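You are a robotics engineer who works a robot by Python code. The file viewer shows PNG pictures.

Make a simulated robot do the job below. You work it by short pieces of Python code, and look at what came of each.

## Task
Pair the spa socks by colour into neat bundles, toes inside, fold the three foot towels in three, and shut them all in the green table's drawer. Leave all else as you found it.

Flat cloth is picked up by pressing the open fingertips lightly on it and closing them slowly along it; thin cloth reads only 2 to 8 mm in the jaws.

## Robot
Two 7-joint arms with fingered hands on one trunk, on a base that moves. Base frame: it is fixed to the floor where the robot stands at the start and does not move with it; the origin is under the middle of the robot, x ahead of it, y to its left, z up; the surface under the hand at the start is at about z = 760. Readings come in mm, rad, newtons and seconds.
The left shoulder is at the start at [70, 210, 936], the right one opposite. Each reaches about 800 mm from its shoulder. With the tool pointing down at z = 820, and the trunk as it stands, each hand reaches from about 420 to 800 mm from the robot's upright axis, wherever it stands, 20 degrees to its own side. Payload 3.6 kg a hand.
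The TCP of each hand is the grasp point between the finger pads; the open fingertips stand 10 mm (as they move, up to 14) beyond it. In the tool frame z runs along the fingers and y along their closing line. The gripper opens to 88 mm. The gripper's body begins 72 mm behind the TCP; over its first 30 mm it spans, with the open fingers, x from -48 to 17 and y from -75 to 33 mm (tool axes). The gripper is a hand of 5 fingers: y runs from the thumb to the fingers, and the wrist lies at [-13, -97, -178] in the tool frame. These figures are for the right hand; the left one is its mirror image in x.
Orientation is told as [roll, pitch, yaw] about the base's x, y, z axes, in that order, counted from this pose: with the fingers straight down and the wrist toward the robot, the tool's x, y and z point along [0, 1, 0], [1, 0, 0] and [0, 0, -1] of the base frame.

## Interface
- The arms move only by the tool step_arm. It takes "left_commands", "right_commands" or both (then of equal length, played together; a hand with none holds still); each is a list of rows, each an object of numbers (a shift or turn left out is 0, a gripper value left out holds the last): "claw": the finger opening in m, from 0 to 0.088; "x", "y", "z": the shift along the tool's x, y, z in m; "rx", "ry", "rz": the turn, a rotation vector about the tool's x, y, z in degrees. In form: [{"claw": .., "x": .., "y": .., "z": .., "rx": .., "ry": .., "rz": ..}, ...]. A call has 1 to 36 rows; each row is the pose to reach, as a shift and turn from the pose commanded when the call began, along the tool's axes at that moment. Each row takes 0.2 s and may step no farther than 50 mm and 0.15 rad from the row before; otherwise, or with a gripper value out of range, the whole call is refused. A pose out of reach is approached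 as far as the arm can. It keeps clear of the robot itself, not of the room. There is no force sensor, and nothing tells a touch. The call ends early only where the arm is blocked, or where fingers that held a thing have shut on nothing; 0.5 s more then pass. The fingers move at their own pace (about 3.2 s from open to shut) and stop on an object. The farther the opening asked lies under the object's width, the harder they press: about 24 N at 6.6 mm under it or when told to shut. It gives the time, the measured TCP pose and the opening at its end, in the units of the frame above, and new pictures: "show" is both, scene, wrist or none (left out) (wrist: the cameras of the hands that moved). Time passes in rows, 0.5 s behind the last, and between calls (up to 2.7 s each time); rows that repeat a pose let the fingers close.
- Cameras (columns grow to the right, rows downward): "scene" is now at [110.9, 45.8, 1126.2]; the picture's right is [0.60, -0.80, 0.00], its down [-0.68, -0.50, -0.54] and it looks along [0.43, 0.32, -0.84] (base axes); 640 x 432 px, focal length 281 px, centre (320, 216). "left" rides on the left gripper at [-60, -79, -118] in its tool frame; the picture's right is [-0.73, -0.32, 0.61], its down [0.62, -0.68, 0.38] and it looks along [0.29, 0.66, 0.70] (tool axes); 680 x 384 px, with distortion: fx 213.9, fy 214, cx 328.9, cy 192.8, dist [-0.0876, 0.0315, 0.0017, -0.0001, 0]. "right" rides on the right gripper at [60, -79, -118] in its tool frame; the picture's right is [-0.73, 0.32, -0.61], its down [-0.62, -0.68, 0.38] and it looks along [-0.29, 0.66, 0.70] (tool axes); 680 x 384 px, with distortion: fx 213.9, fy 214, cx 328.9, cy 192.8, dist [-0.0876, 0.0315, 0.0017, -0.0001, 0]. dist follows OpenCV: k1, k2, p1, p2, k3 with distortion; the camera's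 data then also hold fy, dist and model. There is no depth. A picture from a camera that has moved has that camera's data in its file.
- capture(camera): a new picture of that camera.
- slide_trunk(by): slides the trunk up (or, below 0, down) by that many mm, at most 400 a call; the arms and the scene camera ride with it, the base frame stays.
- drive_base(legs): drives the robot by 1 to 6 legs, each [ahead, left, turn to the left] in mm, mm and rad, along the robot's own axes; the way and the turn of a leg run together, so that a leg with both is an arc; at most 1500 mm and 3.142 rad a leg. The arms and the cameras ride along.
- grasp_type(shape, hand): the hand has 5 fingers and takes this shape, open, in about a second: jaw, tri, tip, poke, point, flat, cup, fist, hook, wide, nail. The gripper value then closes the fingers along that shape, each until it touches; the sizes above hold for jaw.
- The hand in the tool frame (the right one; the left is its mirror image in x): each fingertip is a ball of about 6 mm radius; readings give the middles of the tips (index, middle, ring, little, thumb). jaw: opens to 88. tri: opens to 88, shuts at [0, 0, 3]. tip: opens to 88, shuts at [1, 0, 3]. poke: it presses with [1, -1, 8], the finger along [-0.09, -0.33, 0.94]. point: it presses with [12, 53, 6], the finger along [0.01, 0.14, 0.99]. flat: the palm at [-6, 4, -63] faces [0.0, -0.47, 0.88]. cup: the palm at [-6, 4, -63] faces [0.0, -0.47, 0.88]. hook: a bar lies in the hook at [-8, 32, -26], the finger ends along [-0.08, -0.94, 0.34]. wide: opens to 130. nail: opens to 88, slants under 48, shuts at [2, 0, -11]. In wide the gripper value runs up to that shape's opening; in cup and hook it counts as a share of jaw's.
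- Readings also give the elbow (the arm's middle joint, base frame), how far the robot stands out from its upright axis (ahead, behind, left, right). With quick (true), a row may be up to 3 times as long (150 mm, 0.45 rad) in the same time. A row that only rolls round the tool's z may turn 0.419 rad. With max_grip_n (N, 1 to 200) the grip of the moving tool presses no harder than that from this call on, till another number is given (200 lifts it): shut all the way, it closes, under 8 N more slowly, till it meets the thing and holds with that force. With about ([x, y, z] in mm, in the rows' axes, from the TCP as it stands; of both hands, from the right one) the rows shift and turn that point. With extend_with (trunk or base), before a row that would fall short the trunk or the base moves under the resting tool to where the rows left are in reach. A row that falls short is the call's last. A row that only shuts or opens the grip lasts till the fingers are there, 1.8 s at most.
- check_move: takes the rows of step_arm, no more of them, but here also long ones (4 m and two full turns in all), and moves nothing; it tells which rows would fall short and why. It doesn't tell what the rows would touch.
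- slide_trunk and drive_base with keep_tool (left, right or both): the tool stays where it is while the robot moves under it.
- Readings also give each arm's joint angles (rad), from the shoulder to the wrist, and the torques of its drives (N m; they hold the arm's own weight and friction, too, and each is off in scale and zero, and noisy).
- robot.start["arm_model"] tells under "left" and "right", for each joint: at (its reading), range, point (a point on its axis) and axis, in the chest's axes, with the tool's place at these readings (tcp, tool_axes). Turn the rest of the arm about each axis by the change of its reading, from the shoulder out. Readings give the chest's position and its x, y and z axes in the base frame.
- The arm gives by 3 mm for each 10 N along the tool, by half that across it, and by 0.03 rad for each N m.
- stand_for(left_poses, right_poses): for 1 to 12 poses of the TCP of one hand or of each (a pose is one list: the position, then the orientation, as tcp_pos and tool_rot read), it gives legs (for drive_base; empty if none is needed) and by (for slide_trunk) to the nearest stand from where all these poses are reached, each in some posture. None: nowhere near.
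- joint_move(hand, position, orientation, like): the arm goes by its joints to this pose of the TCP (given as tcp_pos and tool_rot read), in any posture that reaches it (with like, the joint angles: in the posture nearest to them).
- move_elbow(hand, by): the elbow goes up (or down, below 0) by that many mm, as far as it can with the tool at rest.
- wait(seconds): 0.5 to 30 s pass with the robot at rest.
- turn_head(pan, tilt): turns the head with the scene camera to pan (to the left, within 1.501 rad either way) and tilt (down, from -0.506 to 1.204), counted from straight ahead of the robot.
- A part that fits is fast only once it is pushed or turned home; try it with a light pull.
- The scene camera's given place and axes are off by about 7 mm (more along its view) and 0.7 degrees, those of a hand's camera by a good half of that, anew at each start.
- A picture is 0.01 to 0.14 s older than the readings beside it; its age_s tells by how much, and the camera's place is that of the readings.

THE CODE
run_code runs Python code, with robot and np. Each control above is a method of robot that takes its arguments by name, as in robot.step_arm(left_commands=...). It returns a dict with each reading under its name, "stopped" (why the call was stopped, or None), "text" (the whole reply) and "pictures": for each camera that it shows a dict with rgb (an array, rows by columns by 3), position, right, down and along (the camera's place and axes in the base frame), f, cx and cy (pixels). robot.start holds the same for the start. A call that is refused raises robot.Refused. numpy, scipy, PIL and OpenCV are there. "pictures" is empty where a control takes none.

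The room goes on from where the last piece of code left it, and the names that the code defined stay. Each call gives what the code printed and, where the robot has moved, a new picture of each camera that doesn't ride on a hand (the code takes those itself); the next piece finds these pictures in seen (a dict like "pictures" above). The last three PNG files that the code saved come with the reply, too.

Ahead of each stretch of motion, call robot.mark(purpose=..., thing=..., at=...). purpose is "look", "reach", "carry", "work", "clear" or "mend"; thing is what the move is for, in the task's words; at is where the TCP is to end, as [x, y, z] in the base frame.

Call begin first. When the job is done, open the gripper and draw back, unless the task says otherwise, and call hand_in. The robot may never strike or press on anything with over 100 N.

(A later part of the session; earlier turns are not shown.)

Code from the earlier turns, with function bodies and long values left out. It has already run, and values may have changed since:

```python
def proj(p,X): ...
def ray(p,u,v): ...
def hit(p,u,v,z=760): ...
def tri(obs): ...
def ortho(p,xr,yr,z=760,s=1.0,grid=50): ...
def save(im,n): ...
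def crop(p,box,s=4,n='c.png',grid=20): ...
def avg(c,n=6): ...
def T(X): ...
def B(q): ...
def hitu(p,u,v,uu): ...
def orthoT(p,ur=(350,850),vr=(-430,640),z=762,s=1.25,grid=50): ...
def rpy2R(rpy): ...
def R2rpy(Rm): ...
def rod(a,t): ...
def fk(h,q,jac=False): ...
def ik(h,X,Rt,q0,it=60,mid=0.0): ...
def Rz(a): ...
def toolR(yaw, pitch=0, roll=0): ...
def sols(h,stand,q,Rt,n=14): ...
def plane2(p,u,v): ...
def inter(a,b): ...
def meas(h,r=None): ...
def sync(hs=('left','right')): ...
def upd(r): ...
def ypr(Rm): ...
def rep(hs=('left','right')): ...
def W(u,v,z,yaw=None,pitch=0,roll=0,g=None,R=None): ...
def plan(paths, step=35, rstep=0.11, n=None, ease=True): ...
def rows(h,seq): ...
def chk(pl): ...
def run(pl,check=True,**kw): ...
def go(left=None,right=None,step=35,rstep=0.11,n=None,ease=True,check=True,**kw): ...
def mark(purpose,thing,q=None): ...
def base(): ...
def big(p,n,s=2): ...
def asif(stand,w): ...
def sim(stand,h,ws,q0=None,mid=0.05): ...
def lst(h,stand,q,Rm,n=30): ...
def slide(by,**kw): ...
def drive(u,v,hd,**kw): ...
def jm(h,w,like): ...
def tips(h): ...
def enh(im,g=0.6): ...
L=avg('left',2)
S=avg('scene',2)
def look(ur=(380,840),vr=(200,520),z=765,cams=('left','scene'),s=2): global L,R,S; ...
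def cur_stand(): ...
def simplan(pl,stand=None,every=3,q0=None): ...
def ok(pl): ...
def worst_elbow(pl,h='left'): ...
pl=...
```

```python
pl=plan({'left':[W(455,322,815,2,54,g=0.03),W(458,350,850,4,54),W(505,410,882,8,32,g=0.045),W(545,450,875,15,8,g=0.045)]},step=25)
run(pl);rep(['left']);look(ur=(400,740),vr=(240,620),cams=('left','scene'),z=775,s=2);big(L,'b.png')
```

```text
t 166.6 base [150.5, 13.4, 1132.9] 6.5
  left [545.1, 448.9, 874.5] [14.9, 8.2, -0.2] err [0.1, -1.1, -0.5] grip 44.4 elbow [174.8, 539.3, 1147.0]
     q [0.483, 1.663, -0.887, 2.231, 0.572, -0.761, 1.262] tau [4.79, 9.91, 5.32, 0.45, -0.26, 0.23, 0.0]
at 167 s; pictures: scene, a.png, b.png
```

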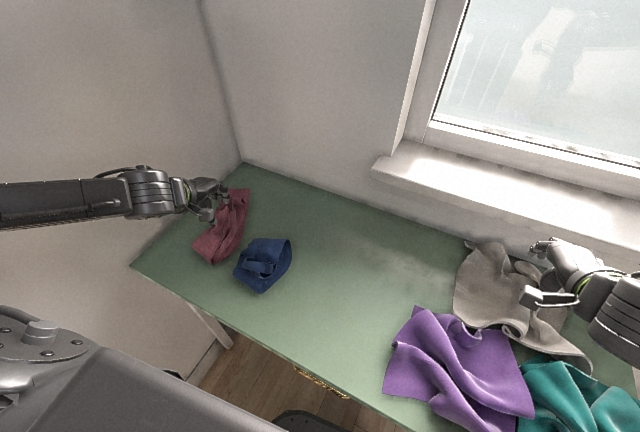

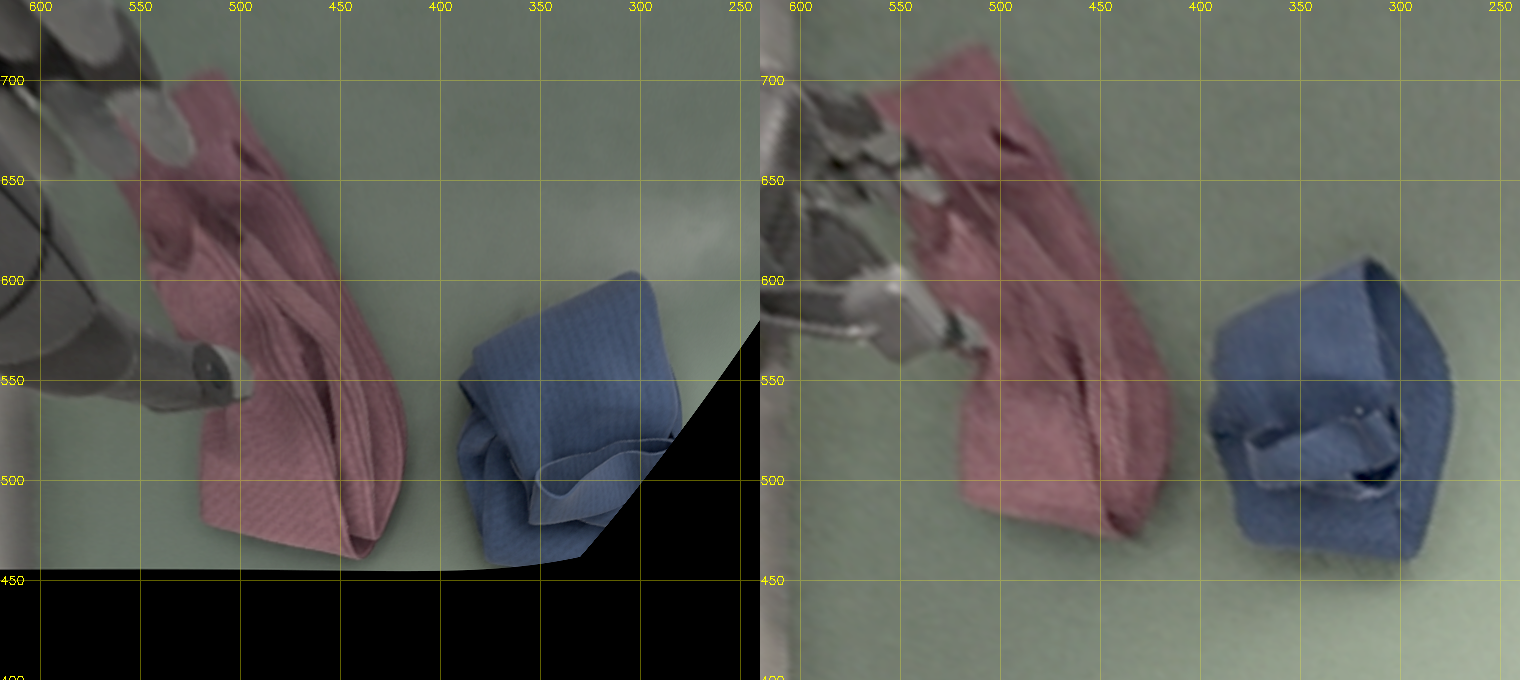

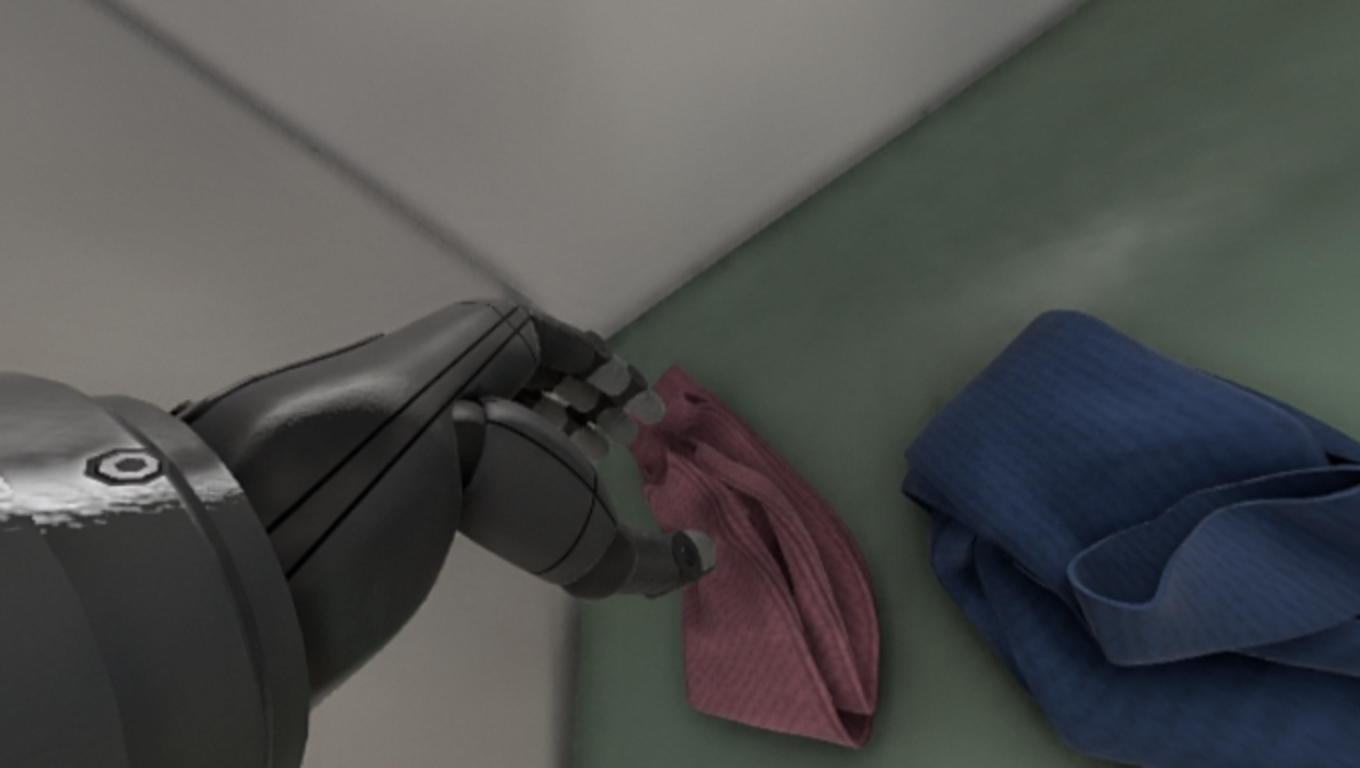

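```python
mark('reach','pink socks',(676,528,771))
pl=plan({'left':[W(630,500,860,22,0,g=0.05),W(676,528,808,25,-4,g=0.05)]},step=30);print(worst_elbow(pl))
run(pl);rep(['left']);print(tips('left'));look(ur=(480,780),vr=(400,630),cams=('left','scene'),z=764,s=2.8);big(L,'b.png')
```

```text
537
t 168.8 base [150.5, 13.4, 1132.9] 6.5
  left [676.0, 526.9, 807.5] [25.1, -4.2, 0.1] err [-0.0, -1.1, -0.5] grip 49.2 elbow [301.0, 496.8, 1015.0]
     q [0.735, 1.021, -0.768, 1.37, 0.857, -1.044, 0.602] tau [9.21, 8.36, 5.11, 2.51, -0.21, 0.47, 0.07]
[[705.8 535.1 801.5]
 [698.8 548.6 802.8]
 [693.8 560.5 805.1]
 [691.2 573.7 814.8]
 [646.6 512.9 807.5]]
at 169 s; pictures: scene, a.png, b.png
```

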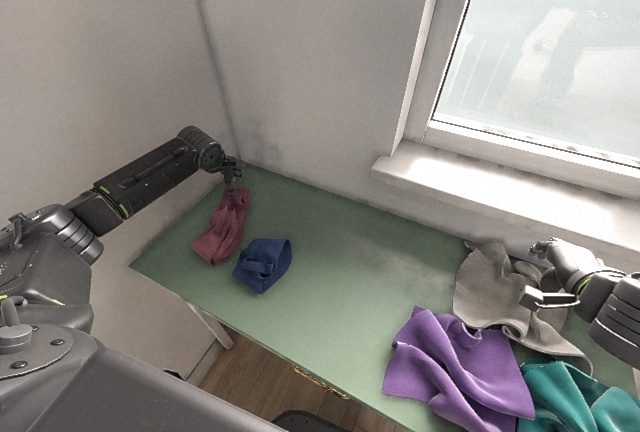

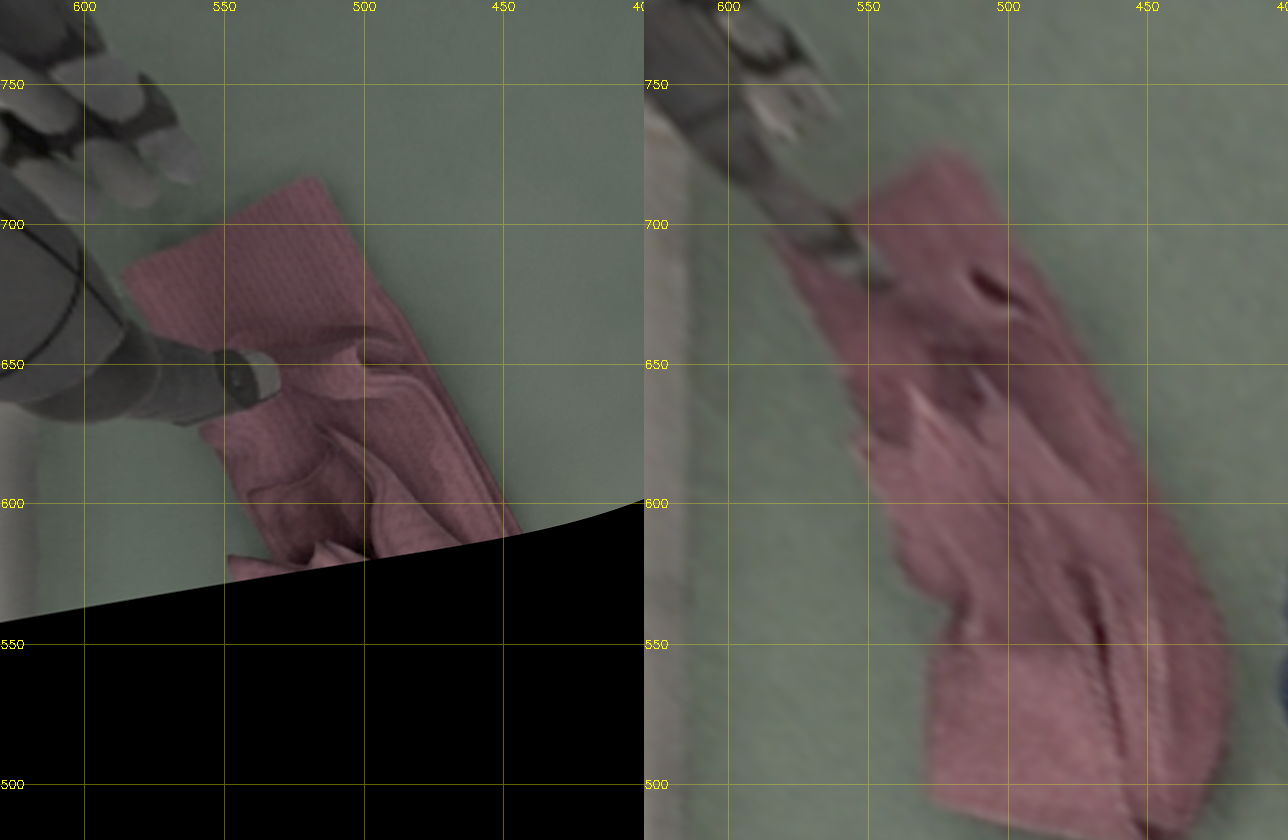

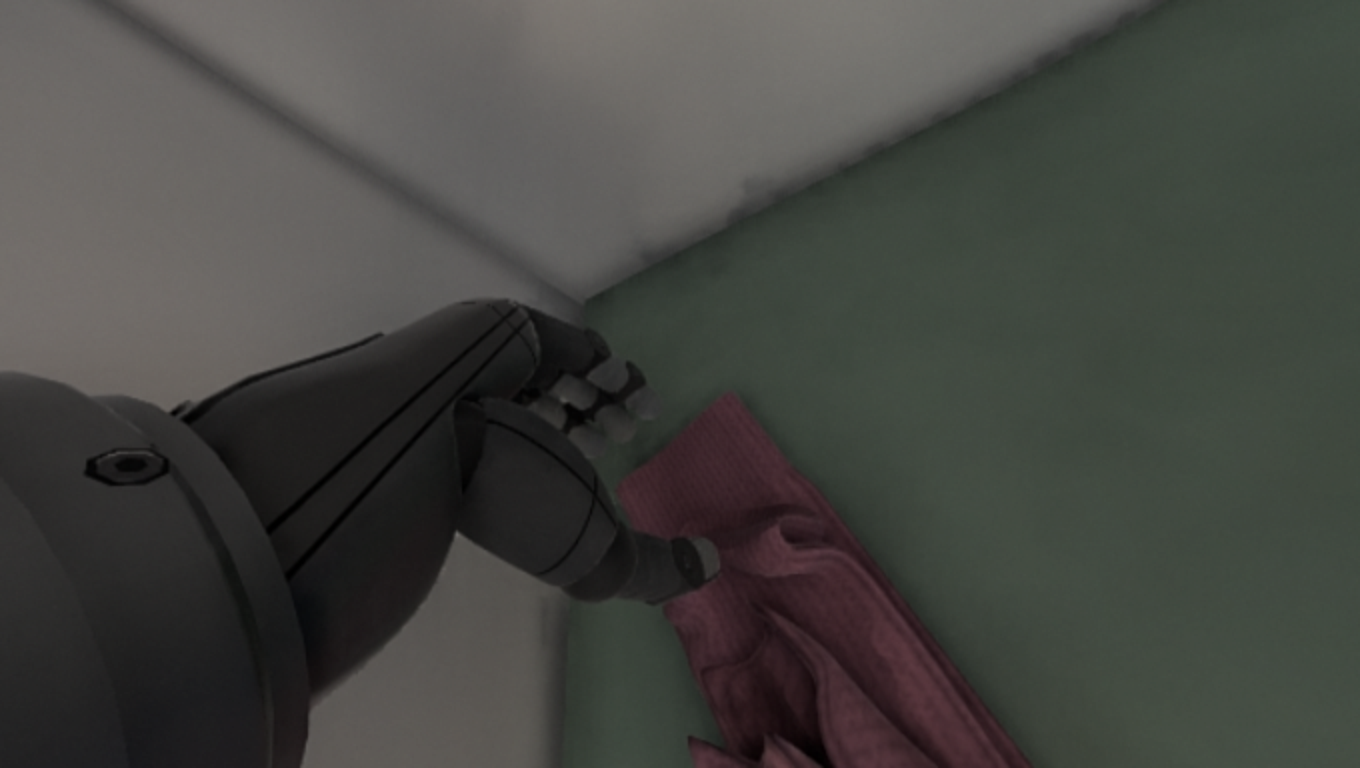

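```python
mark('work','pink socks',(655,520,771))
go(left=[W(673,529,785,25,-4,g=0.054),W(673,529,770.5,25,-4,g=0.054)],step=14)
print(tips('left'))
go(left=[W(673-18*.906,529-18*.423,771,25,-2,g=0.0)],n=13,ease=False)
rep(['left'])
pl=plan({'left':[W(652,518,800,24,10),W(618,502,832,18,28)]},step=16);print(worst_elbow(pl))
run(pl);rep(['left']);look(ur=(430,730),vr=(380,630),cams=('left','scene'),z=770,s=2.6);big(L,'b.png')
```

```text
[[705.3 538.2 767.3]
 [699.3 550.8 768.3]
 [693.6 563.  771. ]
 [688.9 575.3 780.7]
 [643.2 514.7 773.3]]
t 173.4 base [150.5, 13.4, 1132.9] 6.5
  left [657.3, 520.1, 772.7] [25.0, -2.0, 0.2] err [0.6, -1.3, 1.7] grip 4.1 elbow [279.6, 499.7, 1006.0]
     q [0.607, 1.052, -0.764, 1.44, 0.775, -0.935, 0.707] tau [6.83, 8.08, 3.61, 1.59, 0.1, -0.1, 0.01]
535
t 175.4 base [150.5, 13.4, 1131.9] 6.5
  left [618.4, 500.9, 831.8] [17.9, 27.8, 0.0] err [0.4, -1.1, -0.2] grip 0.0 elbow [190.9, 530.9, 1056.0]
     q [0.042, 1.361, -0.511, 1.92, -0.113, -0.628, 1.576] tau [5.93, 11.01, 5.24, 1.32, -0.38, 0.08, 0.02]
at 176 s; pictures: scene, a.png, b.png
```

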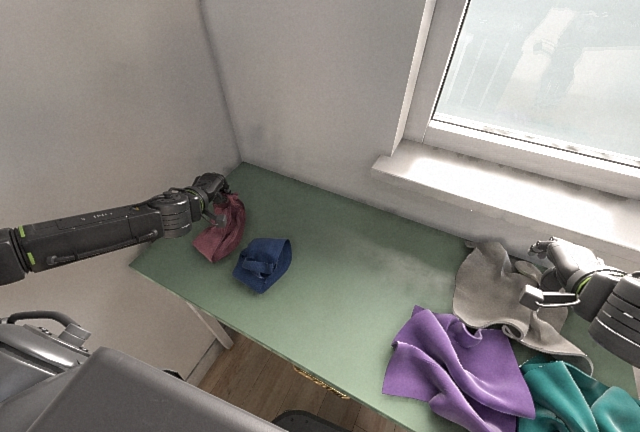

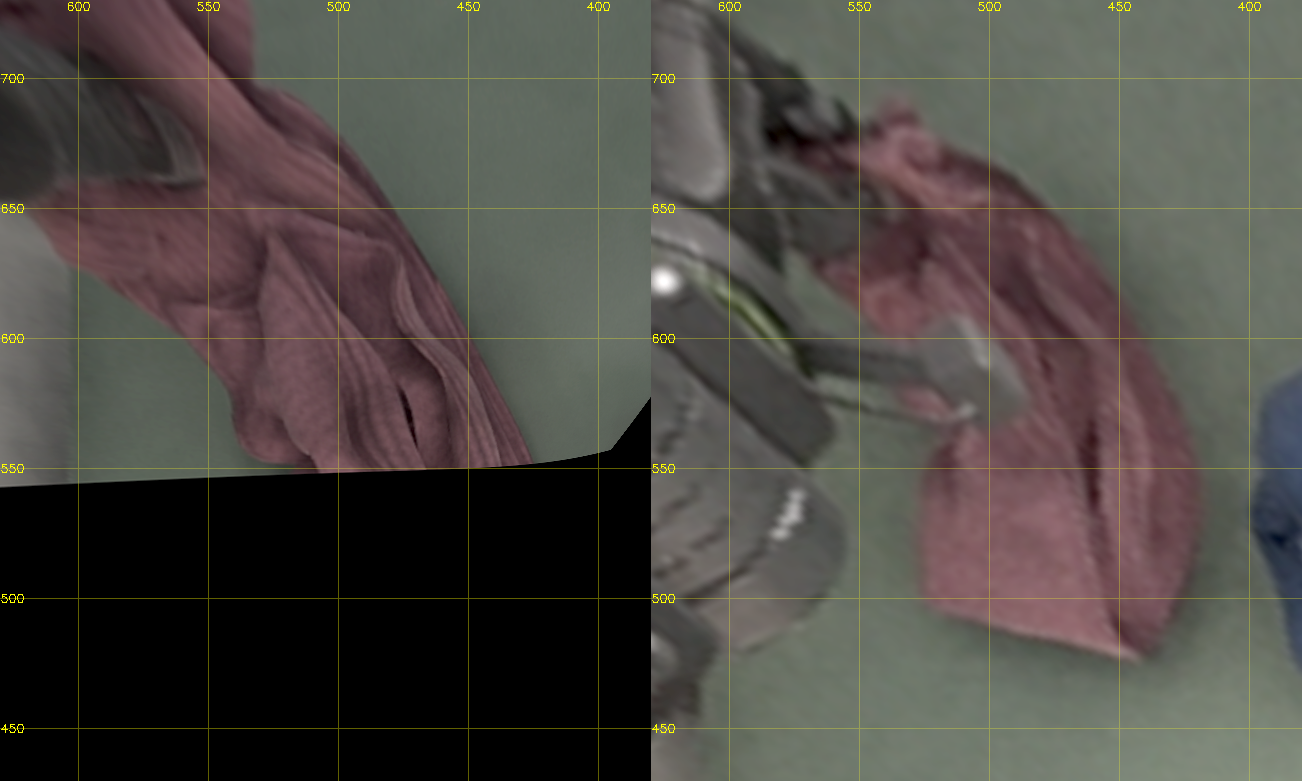

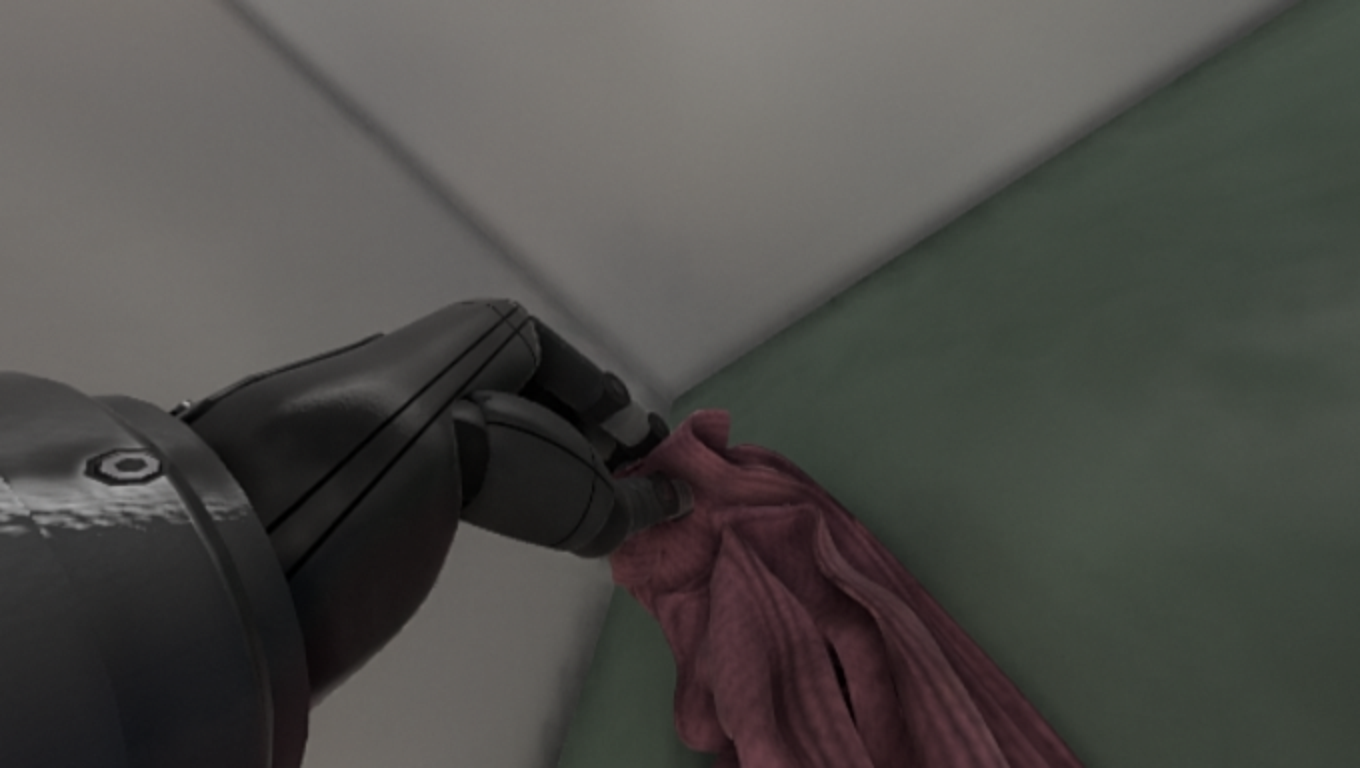

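```python
mark('work','pink socks',(505,475,808))
pl=plan({'left':[W(575,490,840,12,42),W(535,481,828,6,52),W(508,475,810,4,54)]},step=16);print(chk(pl),worst_elbow(pl));simplan(pl,every=3)
run(pl);rep(['left']);look(ur=(430,730),vr=(380,630),cams=('left','scene'),z=775,s=2.6);big(L,'b.png')
```

```text
every row is in reach 537
    left [613.0, 500.0, 834.0] [17.0, 30.0, -0.0] e0 elb [186.0, 528.0, 1059.0] wr [445.0, 462.0, 941.0] [-0.01, 1.37, -0.48, 1.92, -0.2, -0.6, 1.66]
    left [575.0, 490.0, 840.0] [12.0, 42.0, -0.0] e0 elb [171.0, 534.0, 1094.0] wr [385.0, 463.0, 907.0] [-0.49, 1.5, -0.28, 1.98, -0.94, -0.74, 2.36]
    left [533.0, 481.0, 827.0] [6.0, 52.0, -0.0] e0 elb [163.0, 532.0, 1090.0] wr [333.0, 473.0, 860.0] [-0.64, 1.5, -0.34, 1.92, -1.4, -0.98, 2.7]
    left [508.0, 475.0, 810.0] [4.0, 54.0, 0.0] e0 elb [152.0, 529.0, 1078.0] wr [307.0, 474.0, 836.0] [-0.67, 1.45, -0.38, 1.88, -1.54, -1.05, 2.76]
t 178.2 base [150.5, 13.4, 1131.9] 6.5
  left [508.0, 474.3, 809.7] [3.9, 54.0, -0.0] err [-0.0, -0.7, -0.3] grip 0.0 elbow [158.7, 533.7, 1082.0]
     q [-0.6, 1.473, -0.476, 1.895, -1.511, -1.084, 2.747] tau [3.21, 9.34, 2.93, 1.26, -0.21, -0.58, 0.04]
at 178 s; pictures: scene, a.png, b.png
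```

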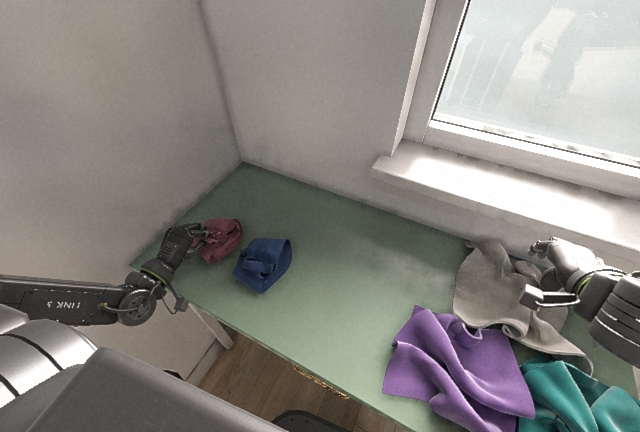

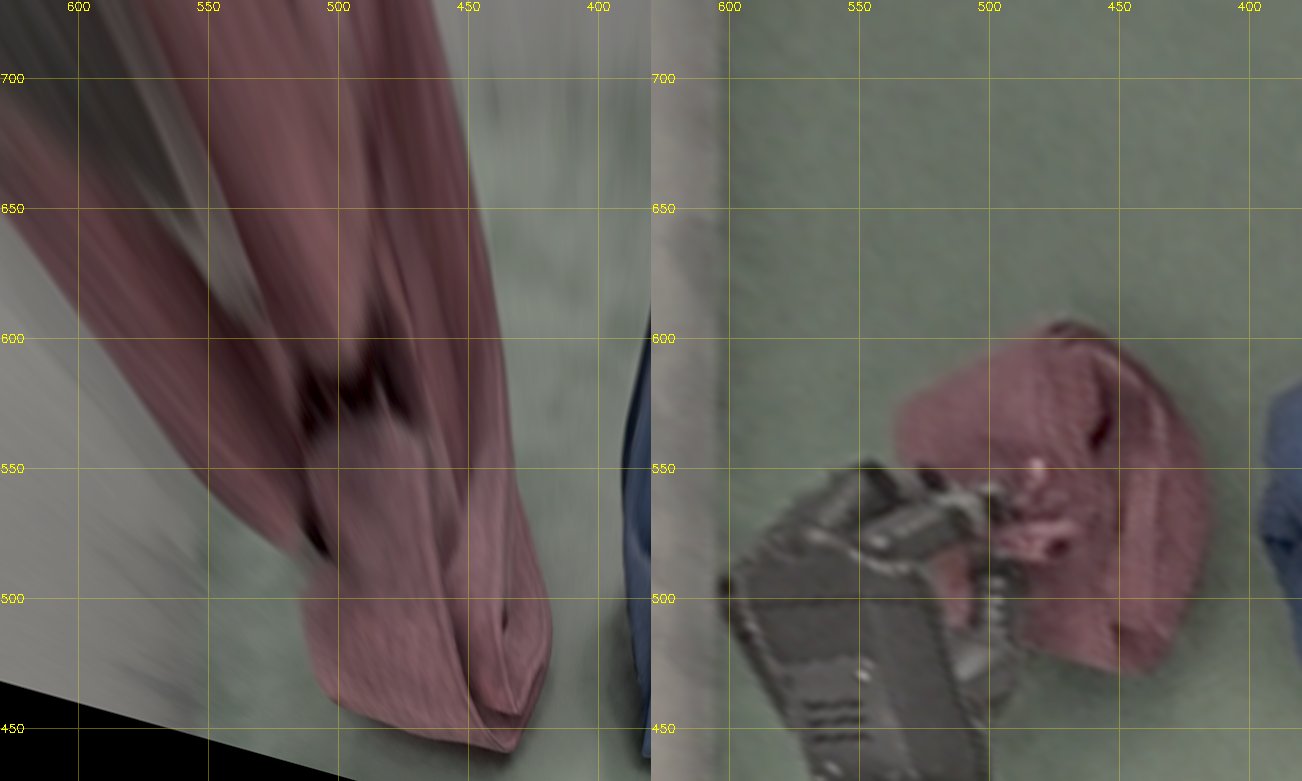

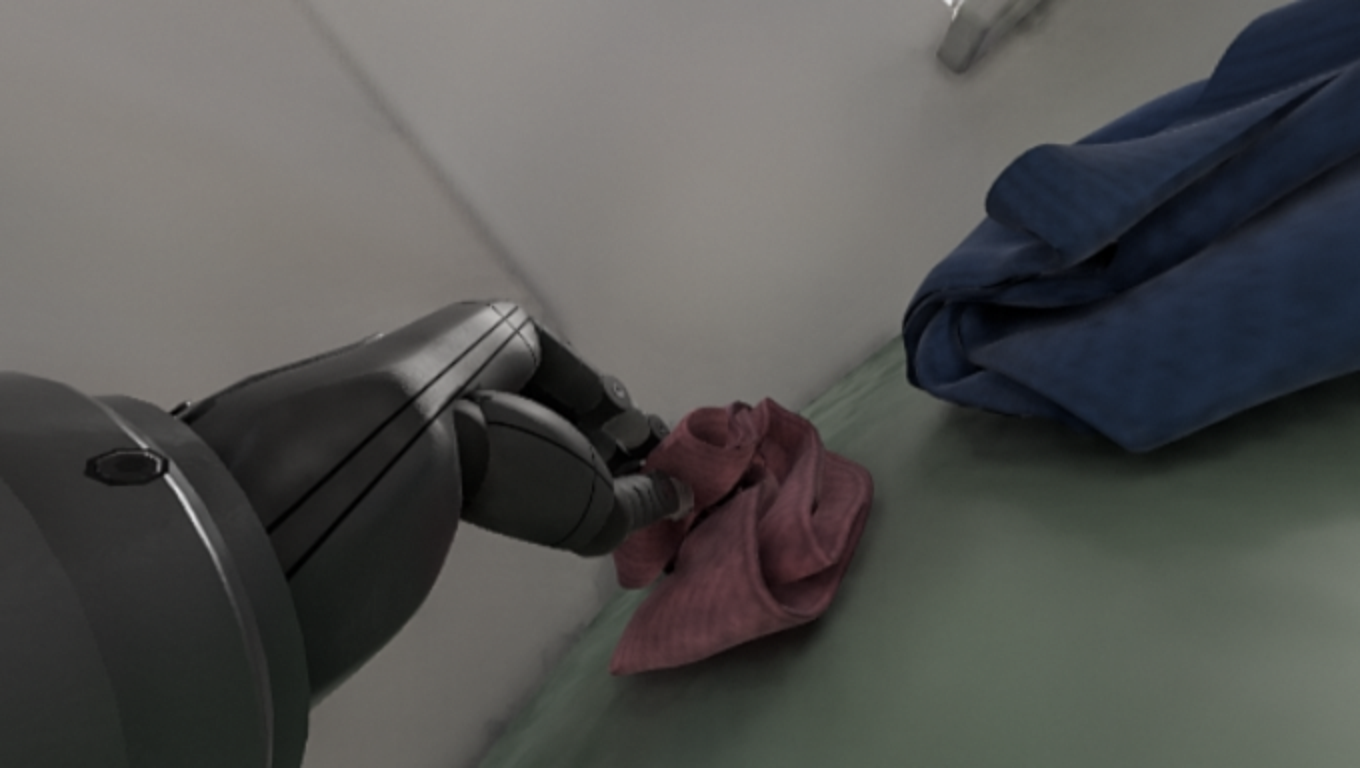

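```python
go(left=[W(494,464,802,3,52)],step=8)
mark('clear','pink socks',(470,450,860))
go(left=[W(484,464,811,3,52,g=0.026)],n=5,ease=False)
pl=plan({'left':[W(452,460,815,3,50,g=0.03),W(462,450,850,3,42),W(520,440,868,3,15)]},step=22);print(chk(pl),worst_elbow(pl))
run(pl);rep(['left']);look(ur=(400,700),vr=(240,620),cams=('left','scene'),z=785,s=2);big(L,'b.png')
```

```text
every row is in reach 537
t 184.0 base [150.5, 13.4, 1133.3] 6.5
  left [520.0, 439.2, 867.7] [3.1, 14.9, -0.1] err [0.0, -0.8, -0.3] grip 30.3 elbow [250.6, 502.4, 1272.0]
     q [-0.391, 2.168, -0.513, 2.278, -0.574, -0.585, 2.555] tau [5.58, 9.62, 2.98, -0.98, -0.18, -0.54, -0.01]
at 184 s; pictures: scene, a.png, b.png
```

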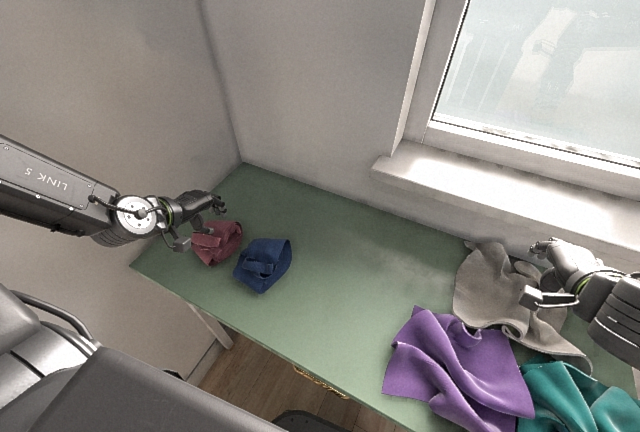

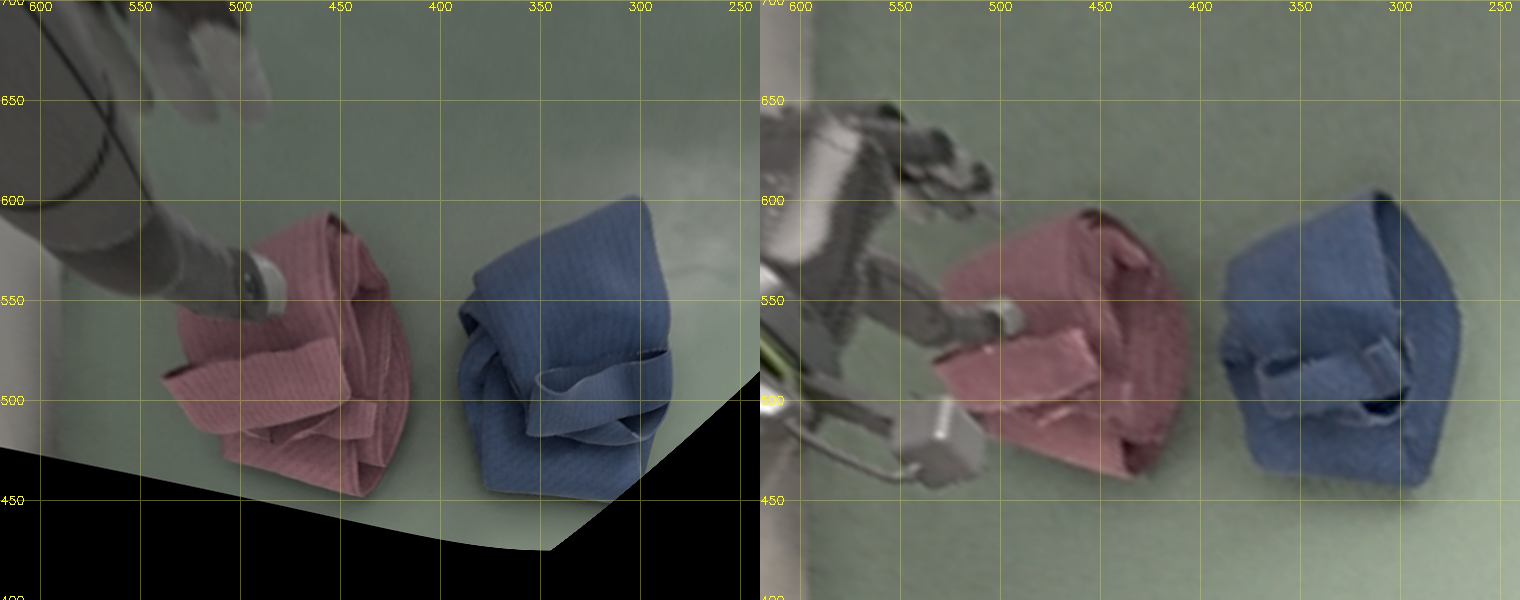

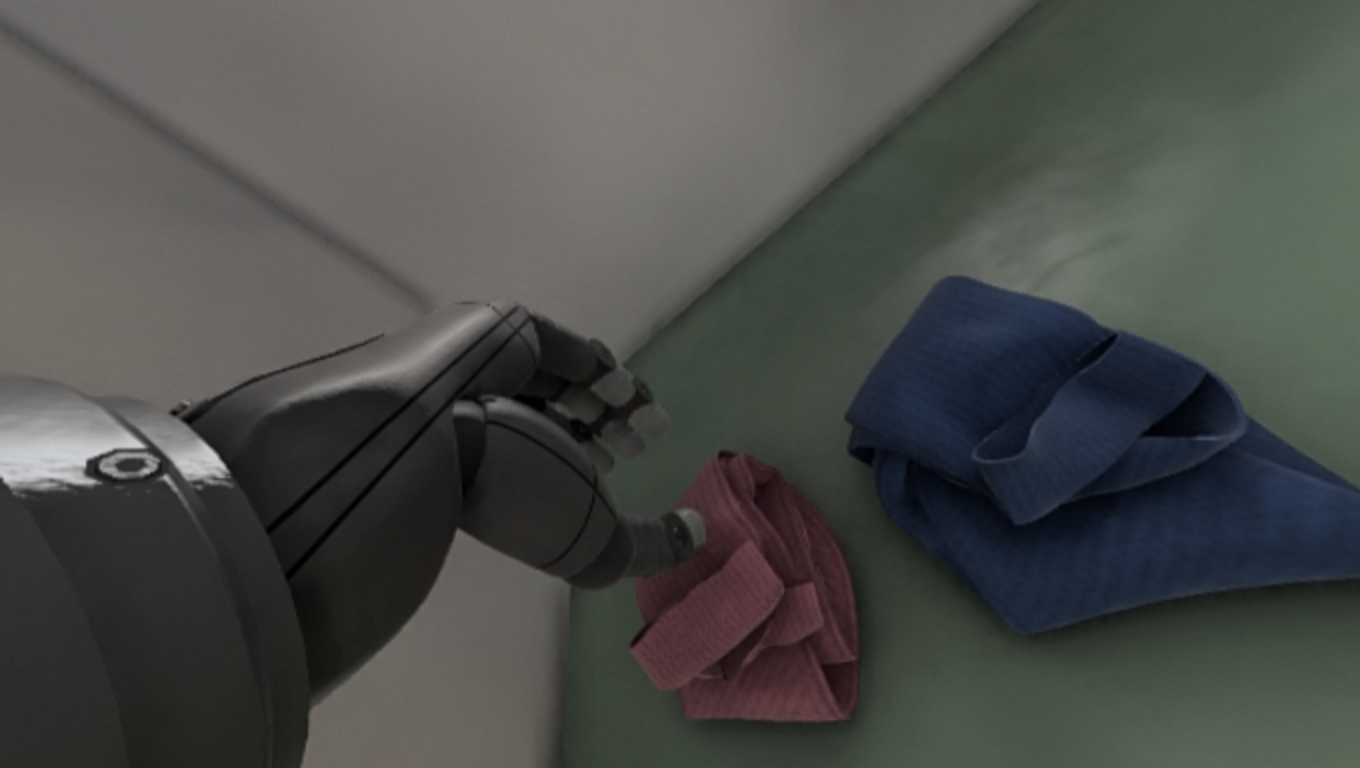

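```python
mark('work','pink socks',(458,478,799))
pl=plan({'left':[W(560,485,835,3,12,g=0.004),W(556,487,803,3,12),W(510,483,799,3,12),W(458,478,798,3,12),W(462,465,835,3,12),W(540,370,850,3,12)]},step=18);print(chk(pl),worst_elbow(pl))
run(pl);rep(['left']);look(ur=(400,700),vr=(240,620),cams=('left','scene'),z=785,s=2);crop(S,(170,200,320,310),7,'c.png')
```

```text
every row is in reach 537
t 189.7 base [150.5, 13.4, 1132.5] 6.5
  left [540.0, 369.8, 850.3] [2.9, 12.1, 0.1] err [-0.0, -0.2, 0.3] grip 3.3 elbow [315.1, 486.0, 1260.0]
     q [-0.71, 2.262, -0.147, 2.351, -0.253, -0.759, 2.4] tau [7.75, 5.57, 2.41, -0.34, -0.3, -0.35, 0.02]
at 190 s; pictures: scene, b.png, a.png, c.png
```

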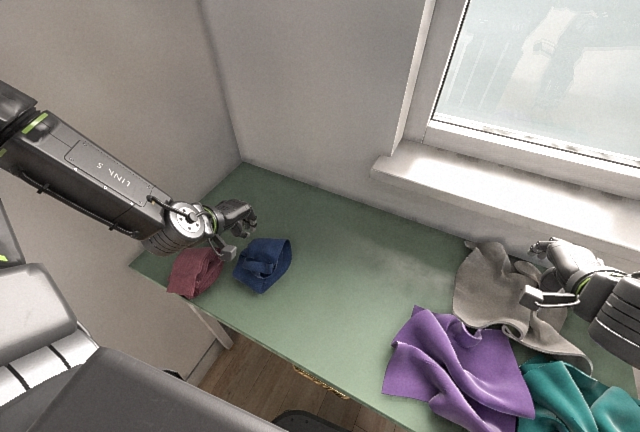

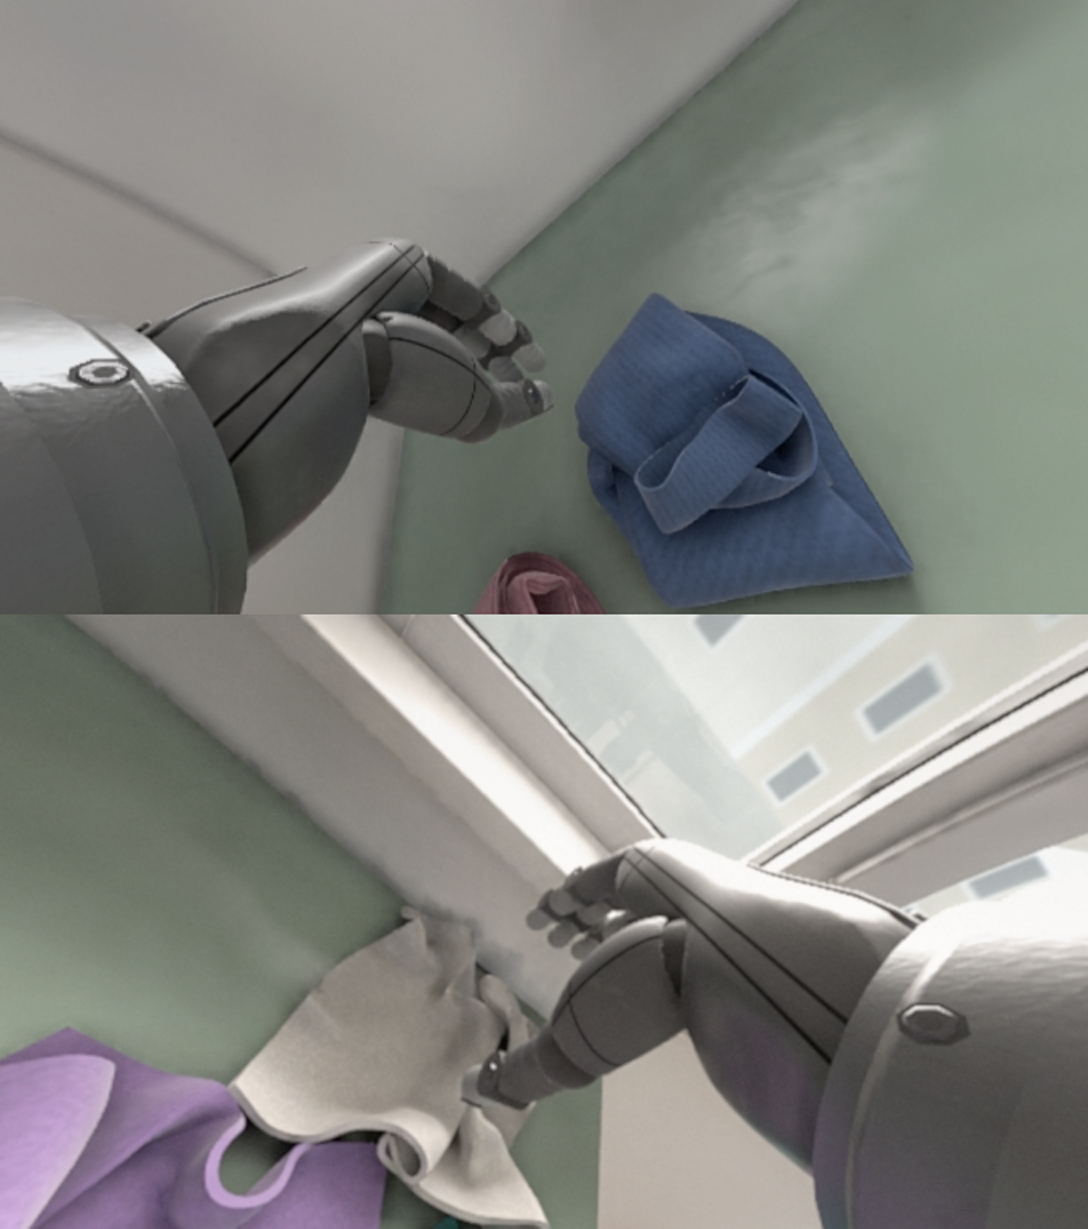

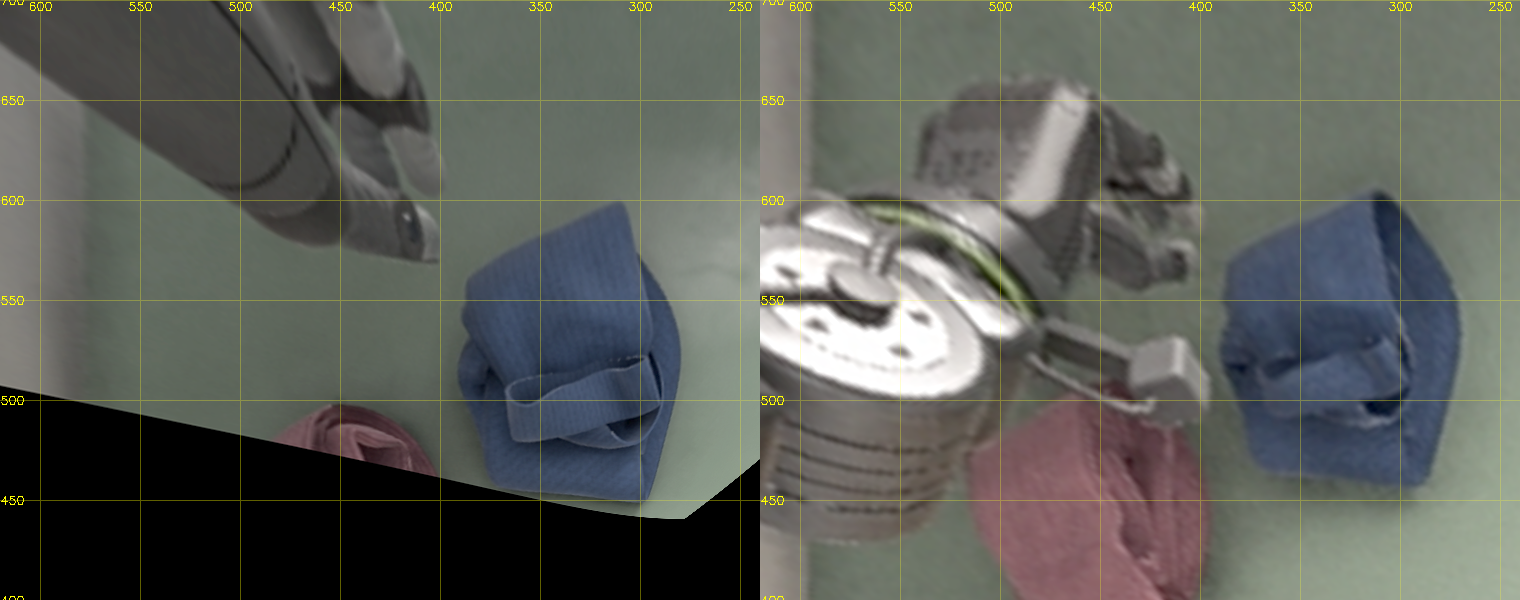

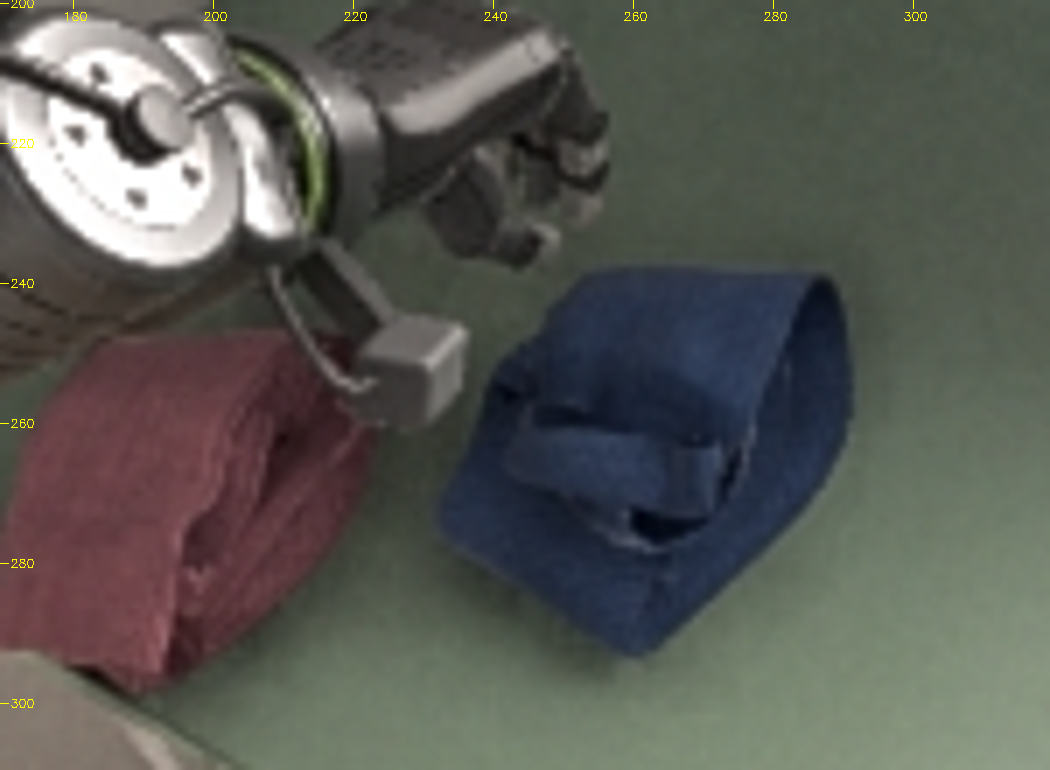

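```python
mark('work','blue socks',(475,328,800))
pl=plan({'left':[W(545,337,825,3,12),W(541,334,802,3,12),W(505,330,800,3,12),W(474,328,800,3,12),W(468,326,835,3,14),W(470,300,880,0,10)]},step=18);print(chk(pl),worst_elbow(pl))
run(pl);rep(['left']);look(ur=(340,660),vr=(230,600),cams=('left','scene'),z=785,s=2);crop(S,(150,210,320,330),7,'c.png')
```

```text
left hand would fall short: row 10, 11, 12, 13, 14, 15 (row 10: joint 4 at its end (1 is at the shoulder); short by 4.0 mm and 0.0 rad; the last pose is in reach with the trunk moved by 100.0 mm; with extend_with the robot looks for a place from which the rows are in reach) 537
CHECK: left hand would fall short: row 10, 11, 12, 13, 14, 15 (row 10: joint 4 at its end (1 is at the shoulder); short by 4.0 mm and 0.0 rad; the last pose is in reach with the trunk moved by 100.0 mm; with extend_with the robot looks for a place from which the rows are in reach)
Traceback (most recent call last):
  File "code65", line 4, in <module>
    run(pl);rep(['left']);look(ur=(340,660),vr=(230,600),cams=('left','scene'),z=785,s=2);crop(S,(150,210,320,330),7,'c.png')
    ~~~^^^^
  File "code8", line 63, in run
    if t.strip()!='every row is in reach': print('CHECK:',t); raise RuntimeError('not in reach')
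                                                              ^^^^^^^^^^^^^^^^^^^^^^^^^^^^^^^^^^
RuntimeError: not in reach
at 190 s; pictures: scene
```

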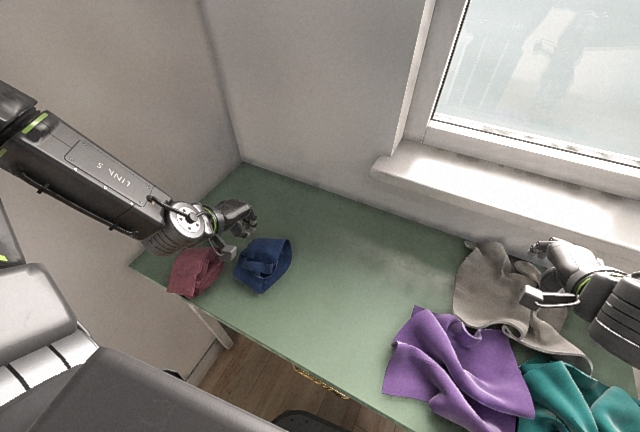

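```python
pl=plan({'left':[W(545,337,825,3,4),W(541,334,802,3,2),W(505,330,800,3,0),W(474,328,800,3,0),W(478,326,832,3,-3),W(520,315,865,0,0)]},step=18);print(chk(pl),worst_elbow(pl))
run(pl);rep(['left']);look(ur=(340,660),vr=(230,600),cams=('left','scene'),z=785,s=2);crop(S,(150,210,320,330),7,'c.png')
```

```text
every row is in reach 537
t 193.1 base [150.5, 13.4, 1132.6] 6.5
  left [520.3, 314.7, 865.4] [-0.1, -0.0, -0.1] err [0.3, -0.3, 0.4] grip 3.3 elbow [322.1, 473.6, 1278.0]
     q [-0.674, 2.314, 0.042, 2.44, 0.291, -0.665, 2.026] tau [7.02, 5.14, 3.05, -0.57, -0.25, -0.24, 0.01]
at 193 s; pictures: scene, b.png, a.png, c.png
```

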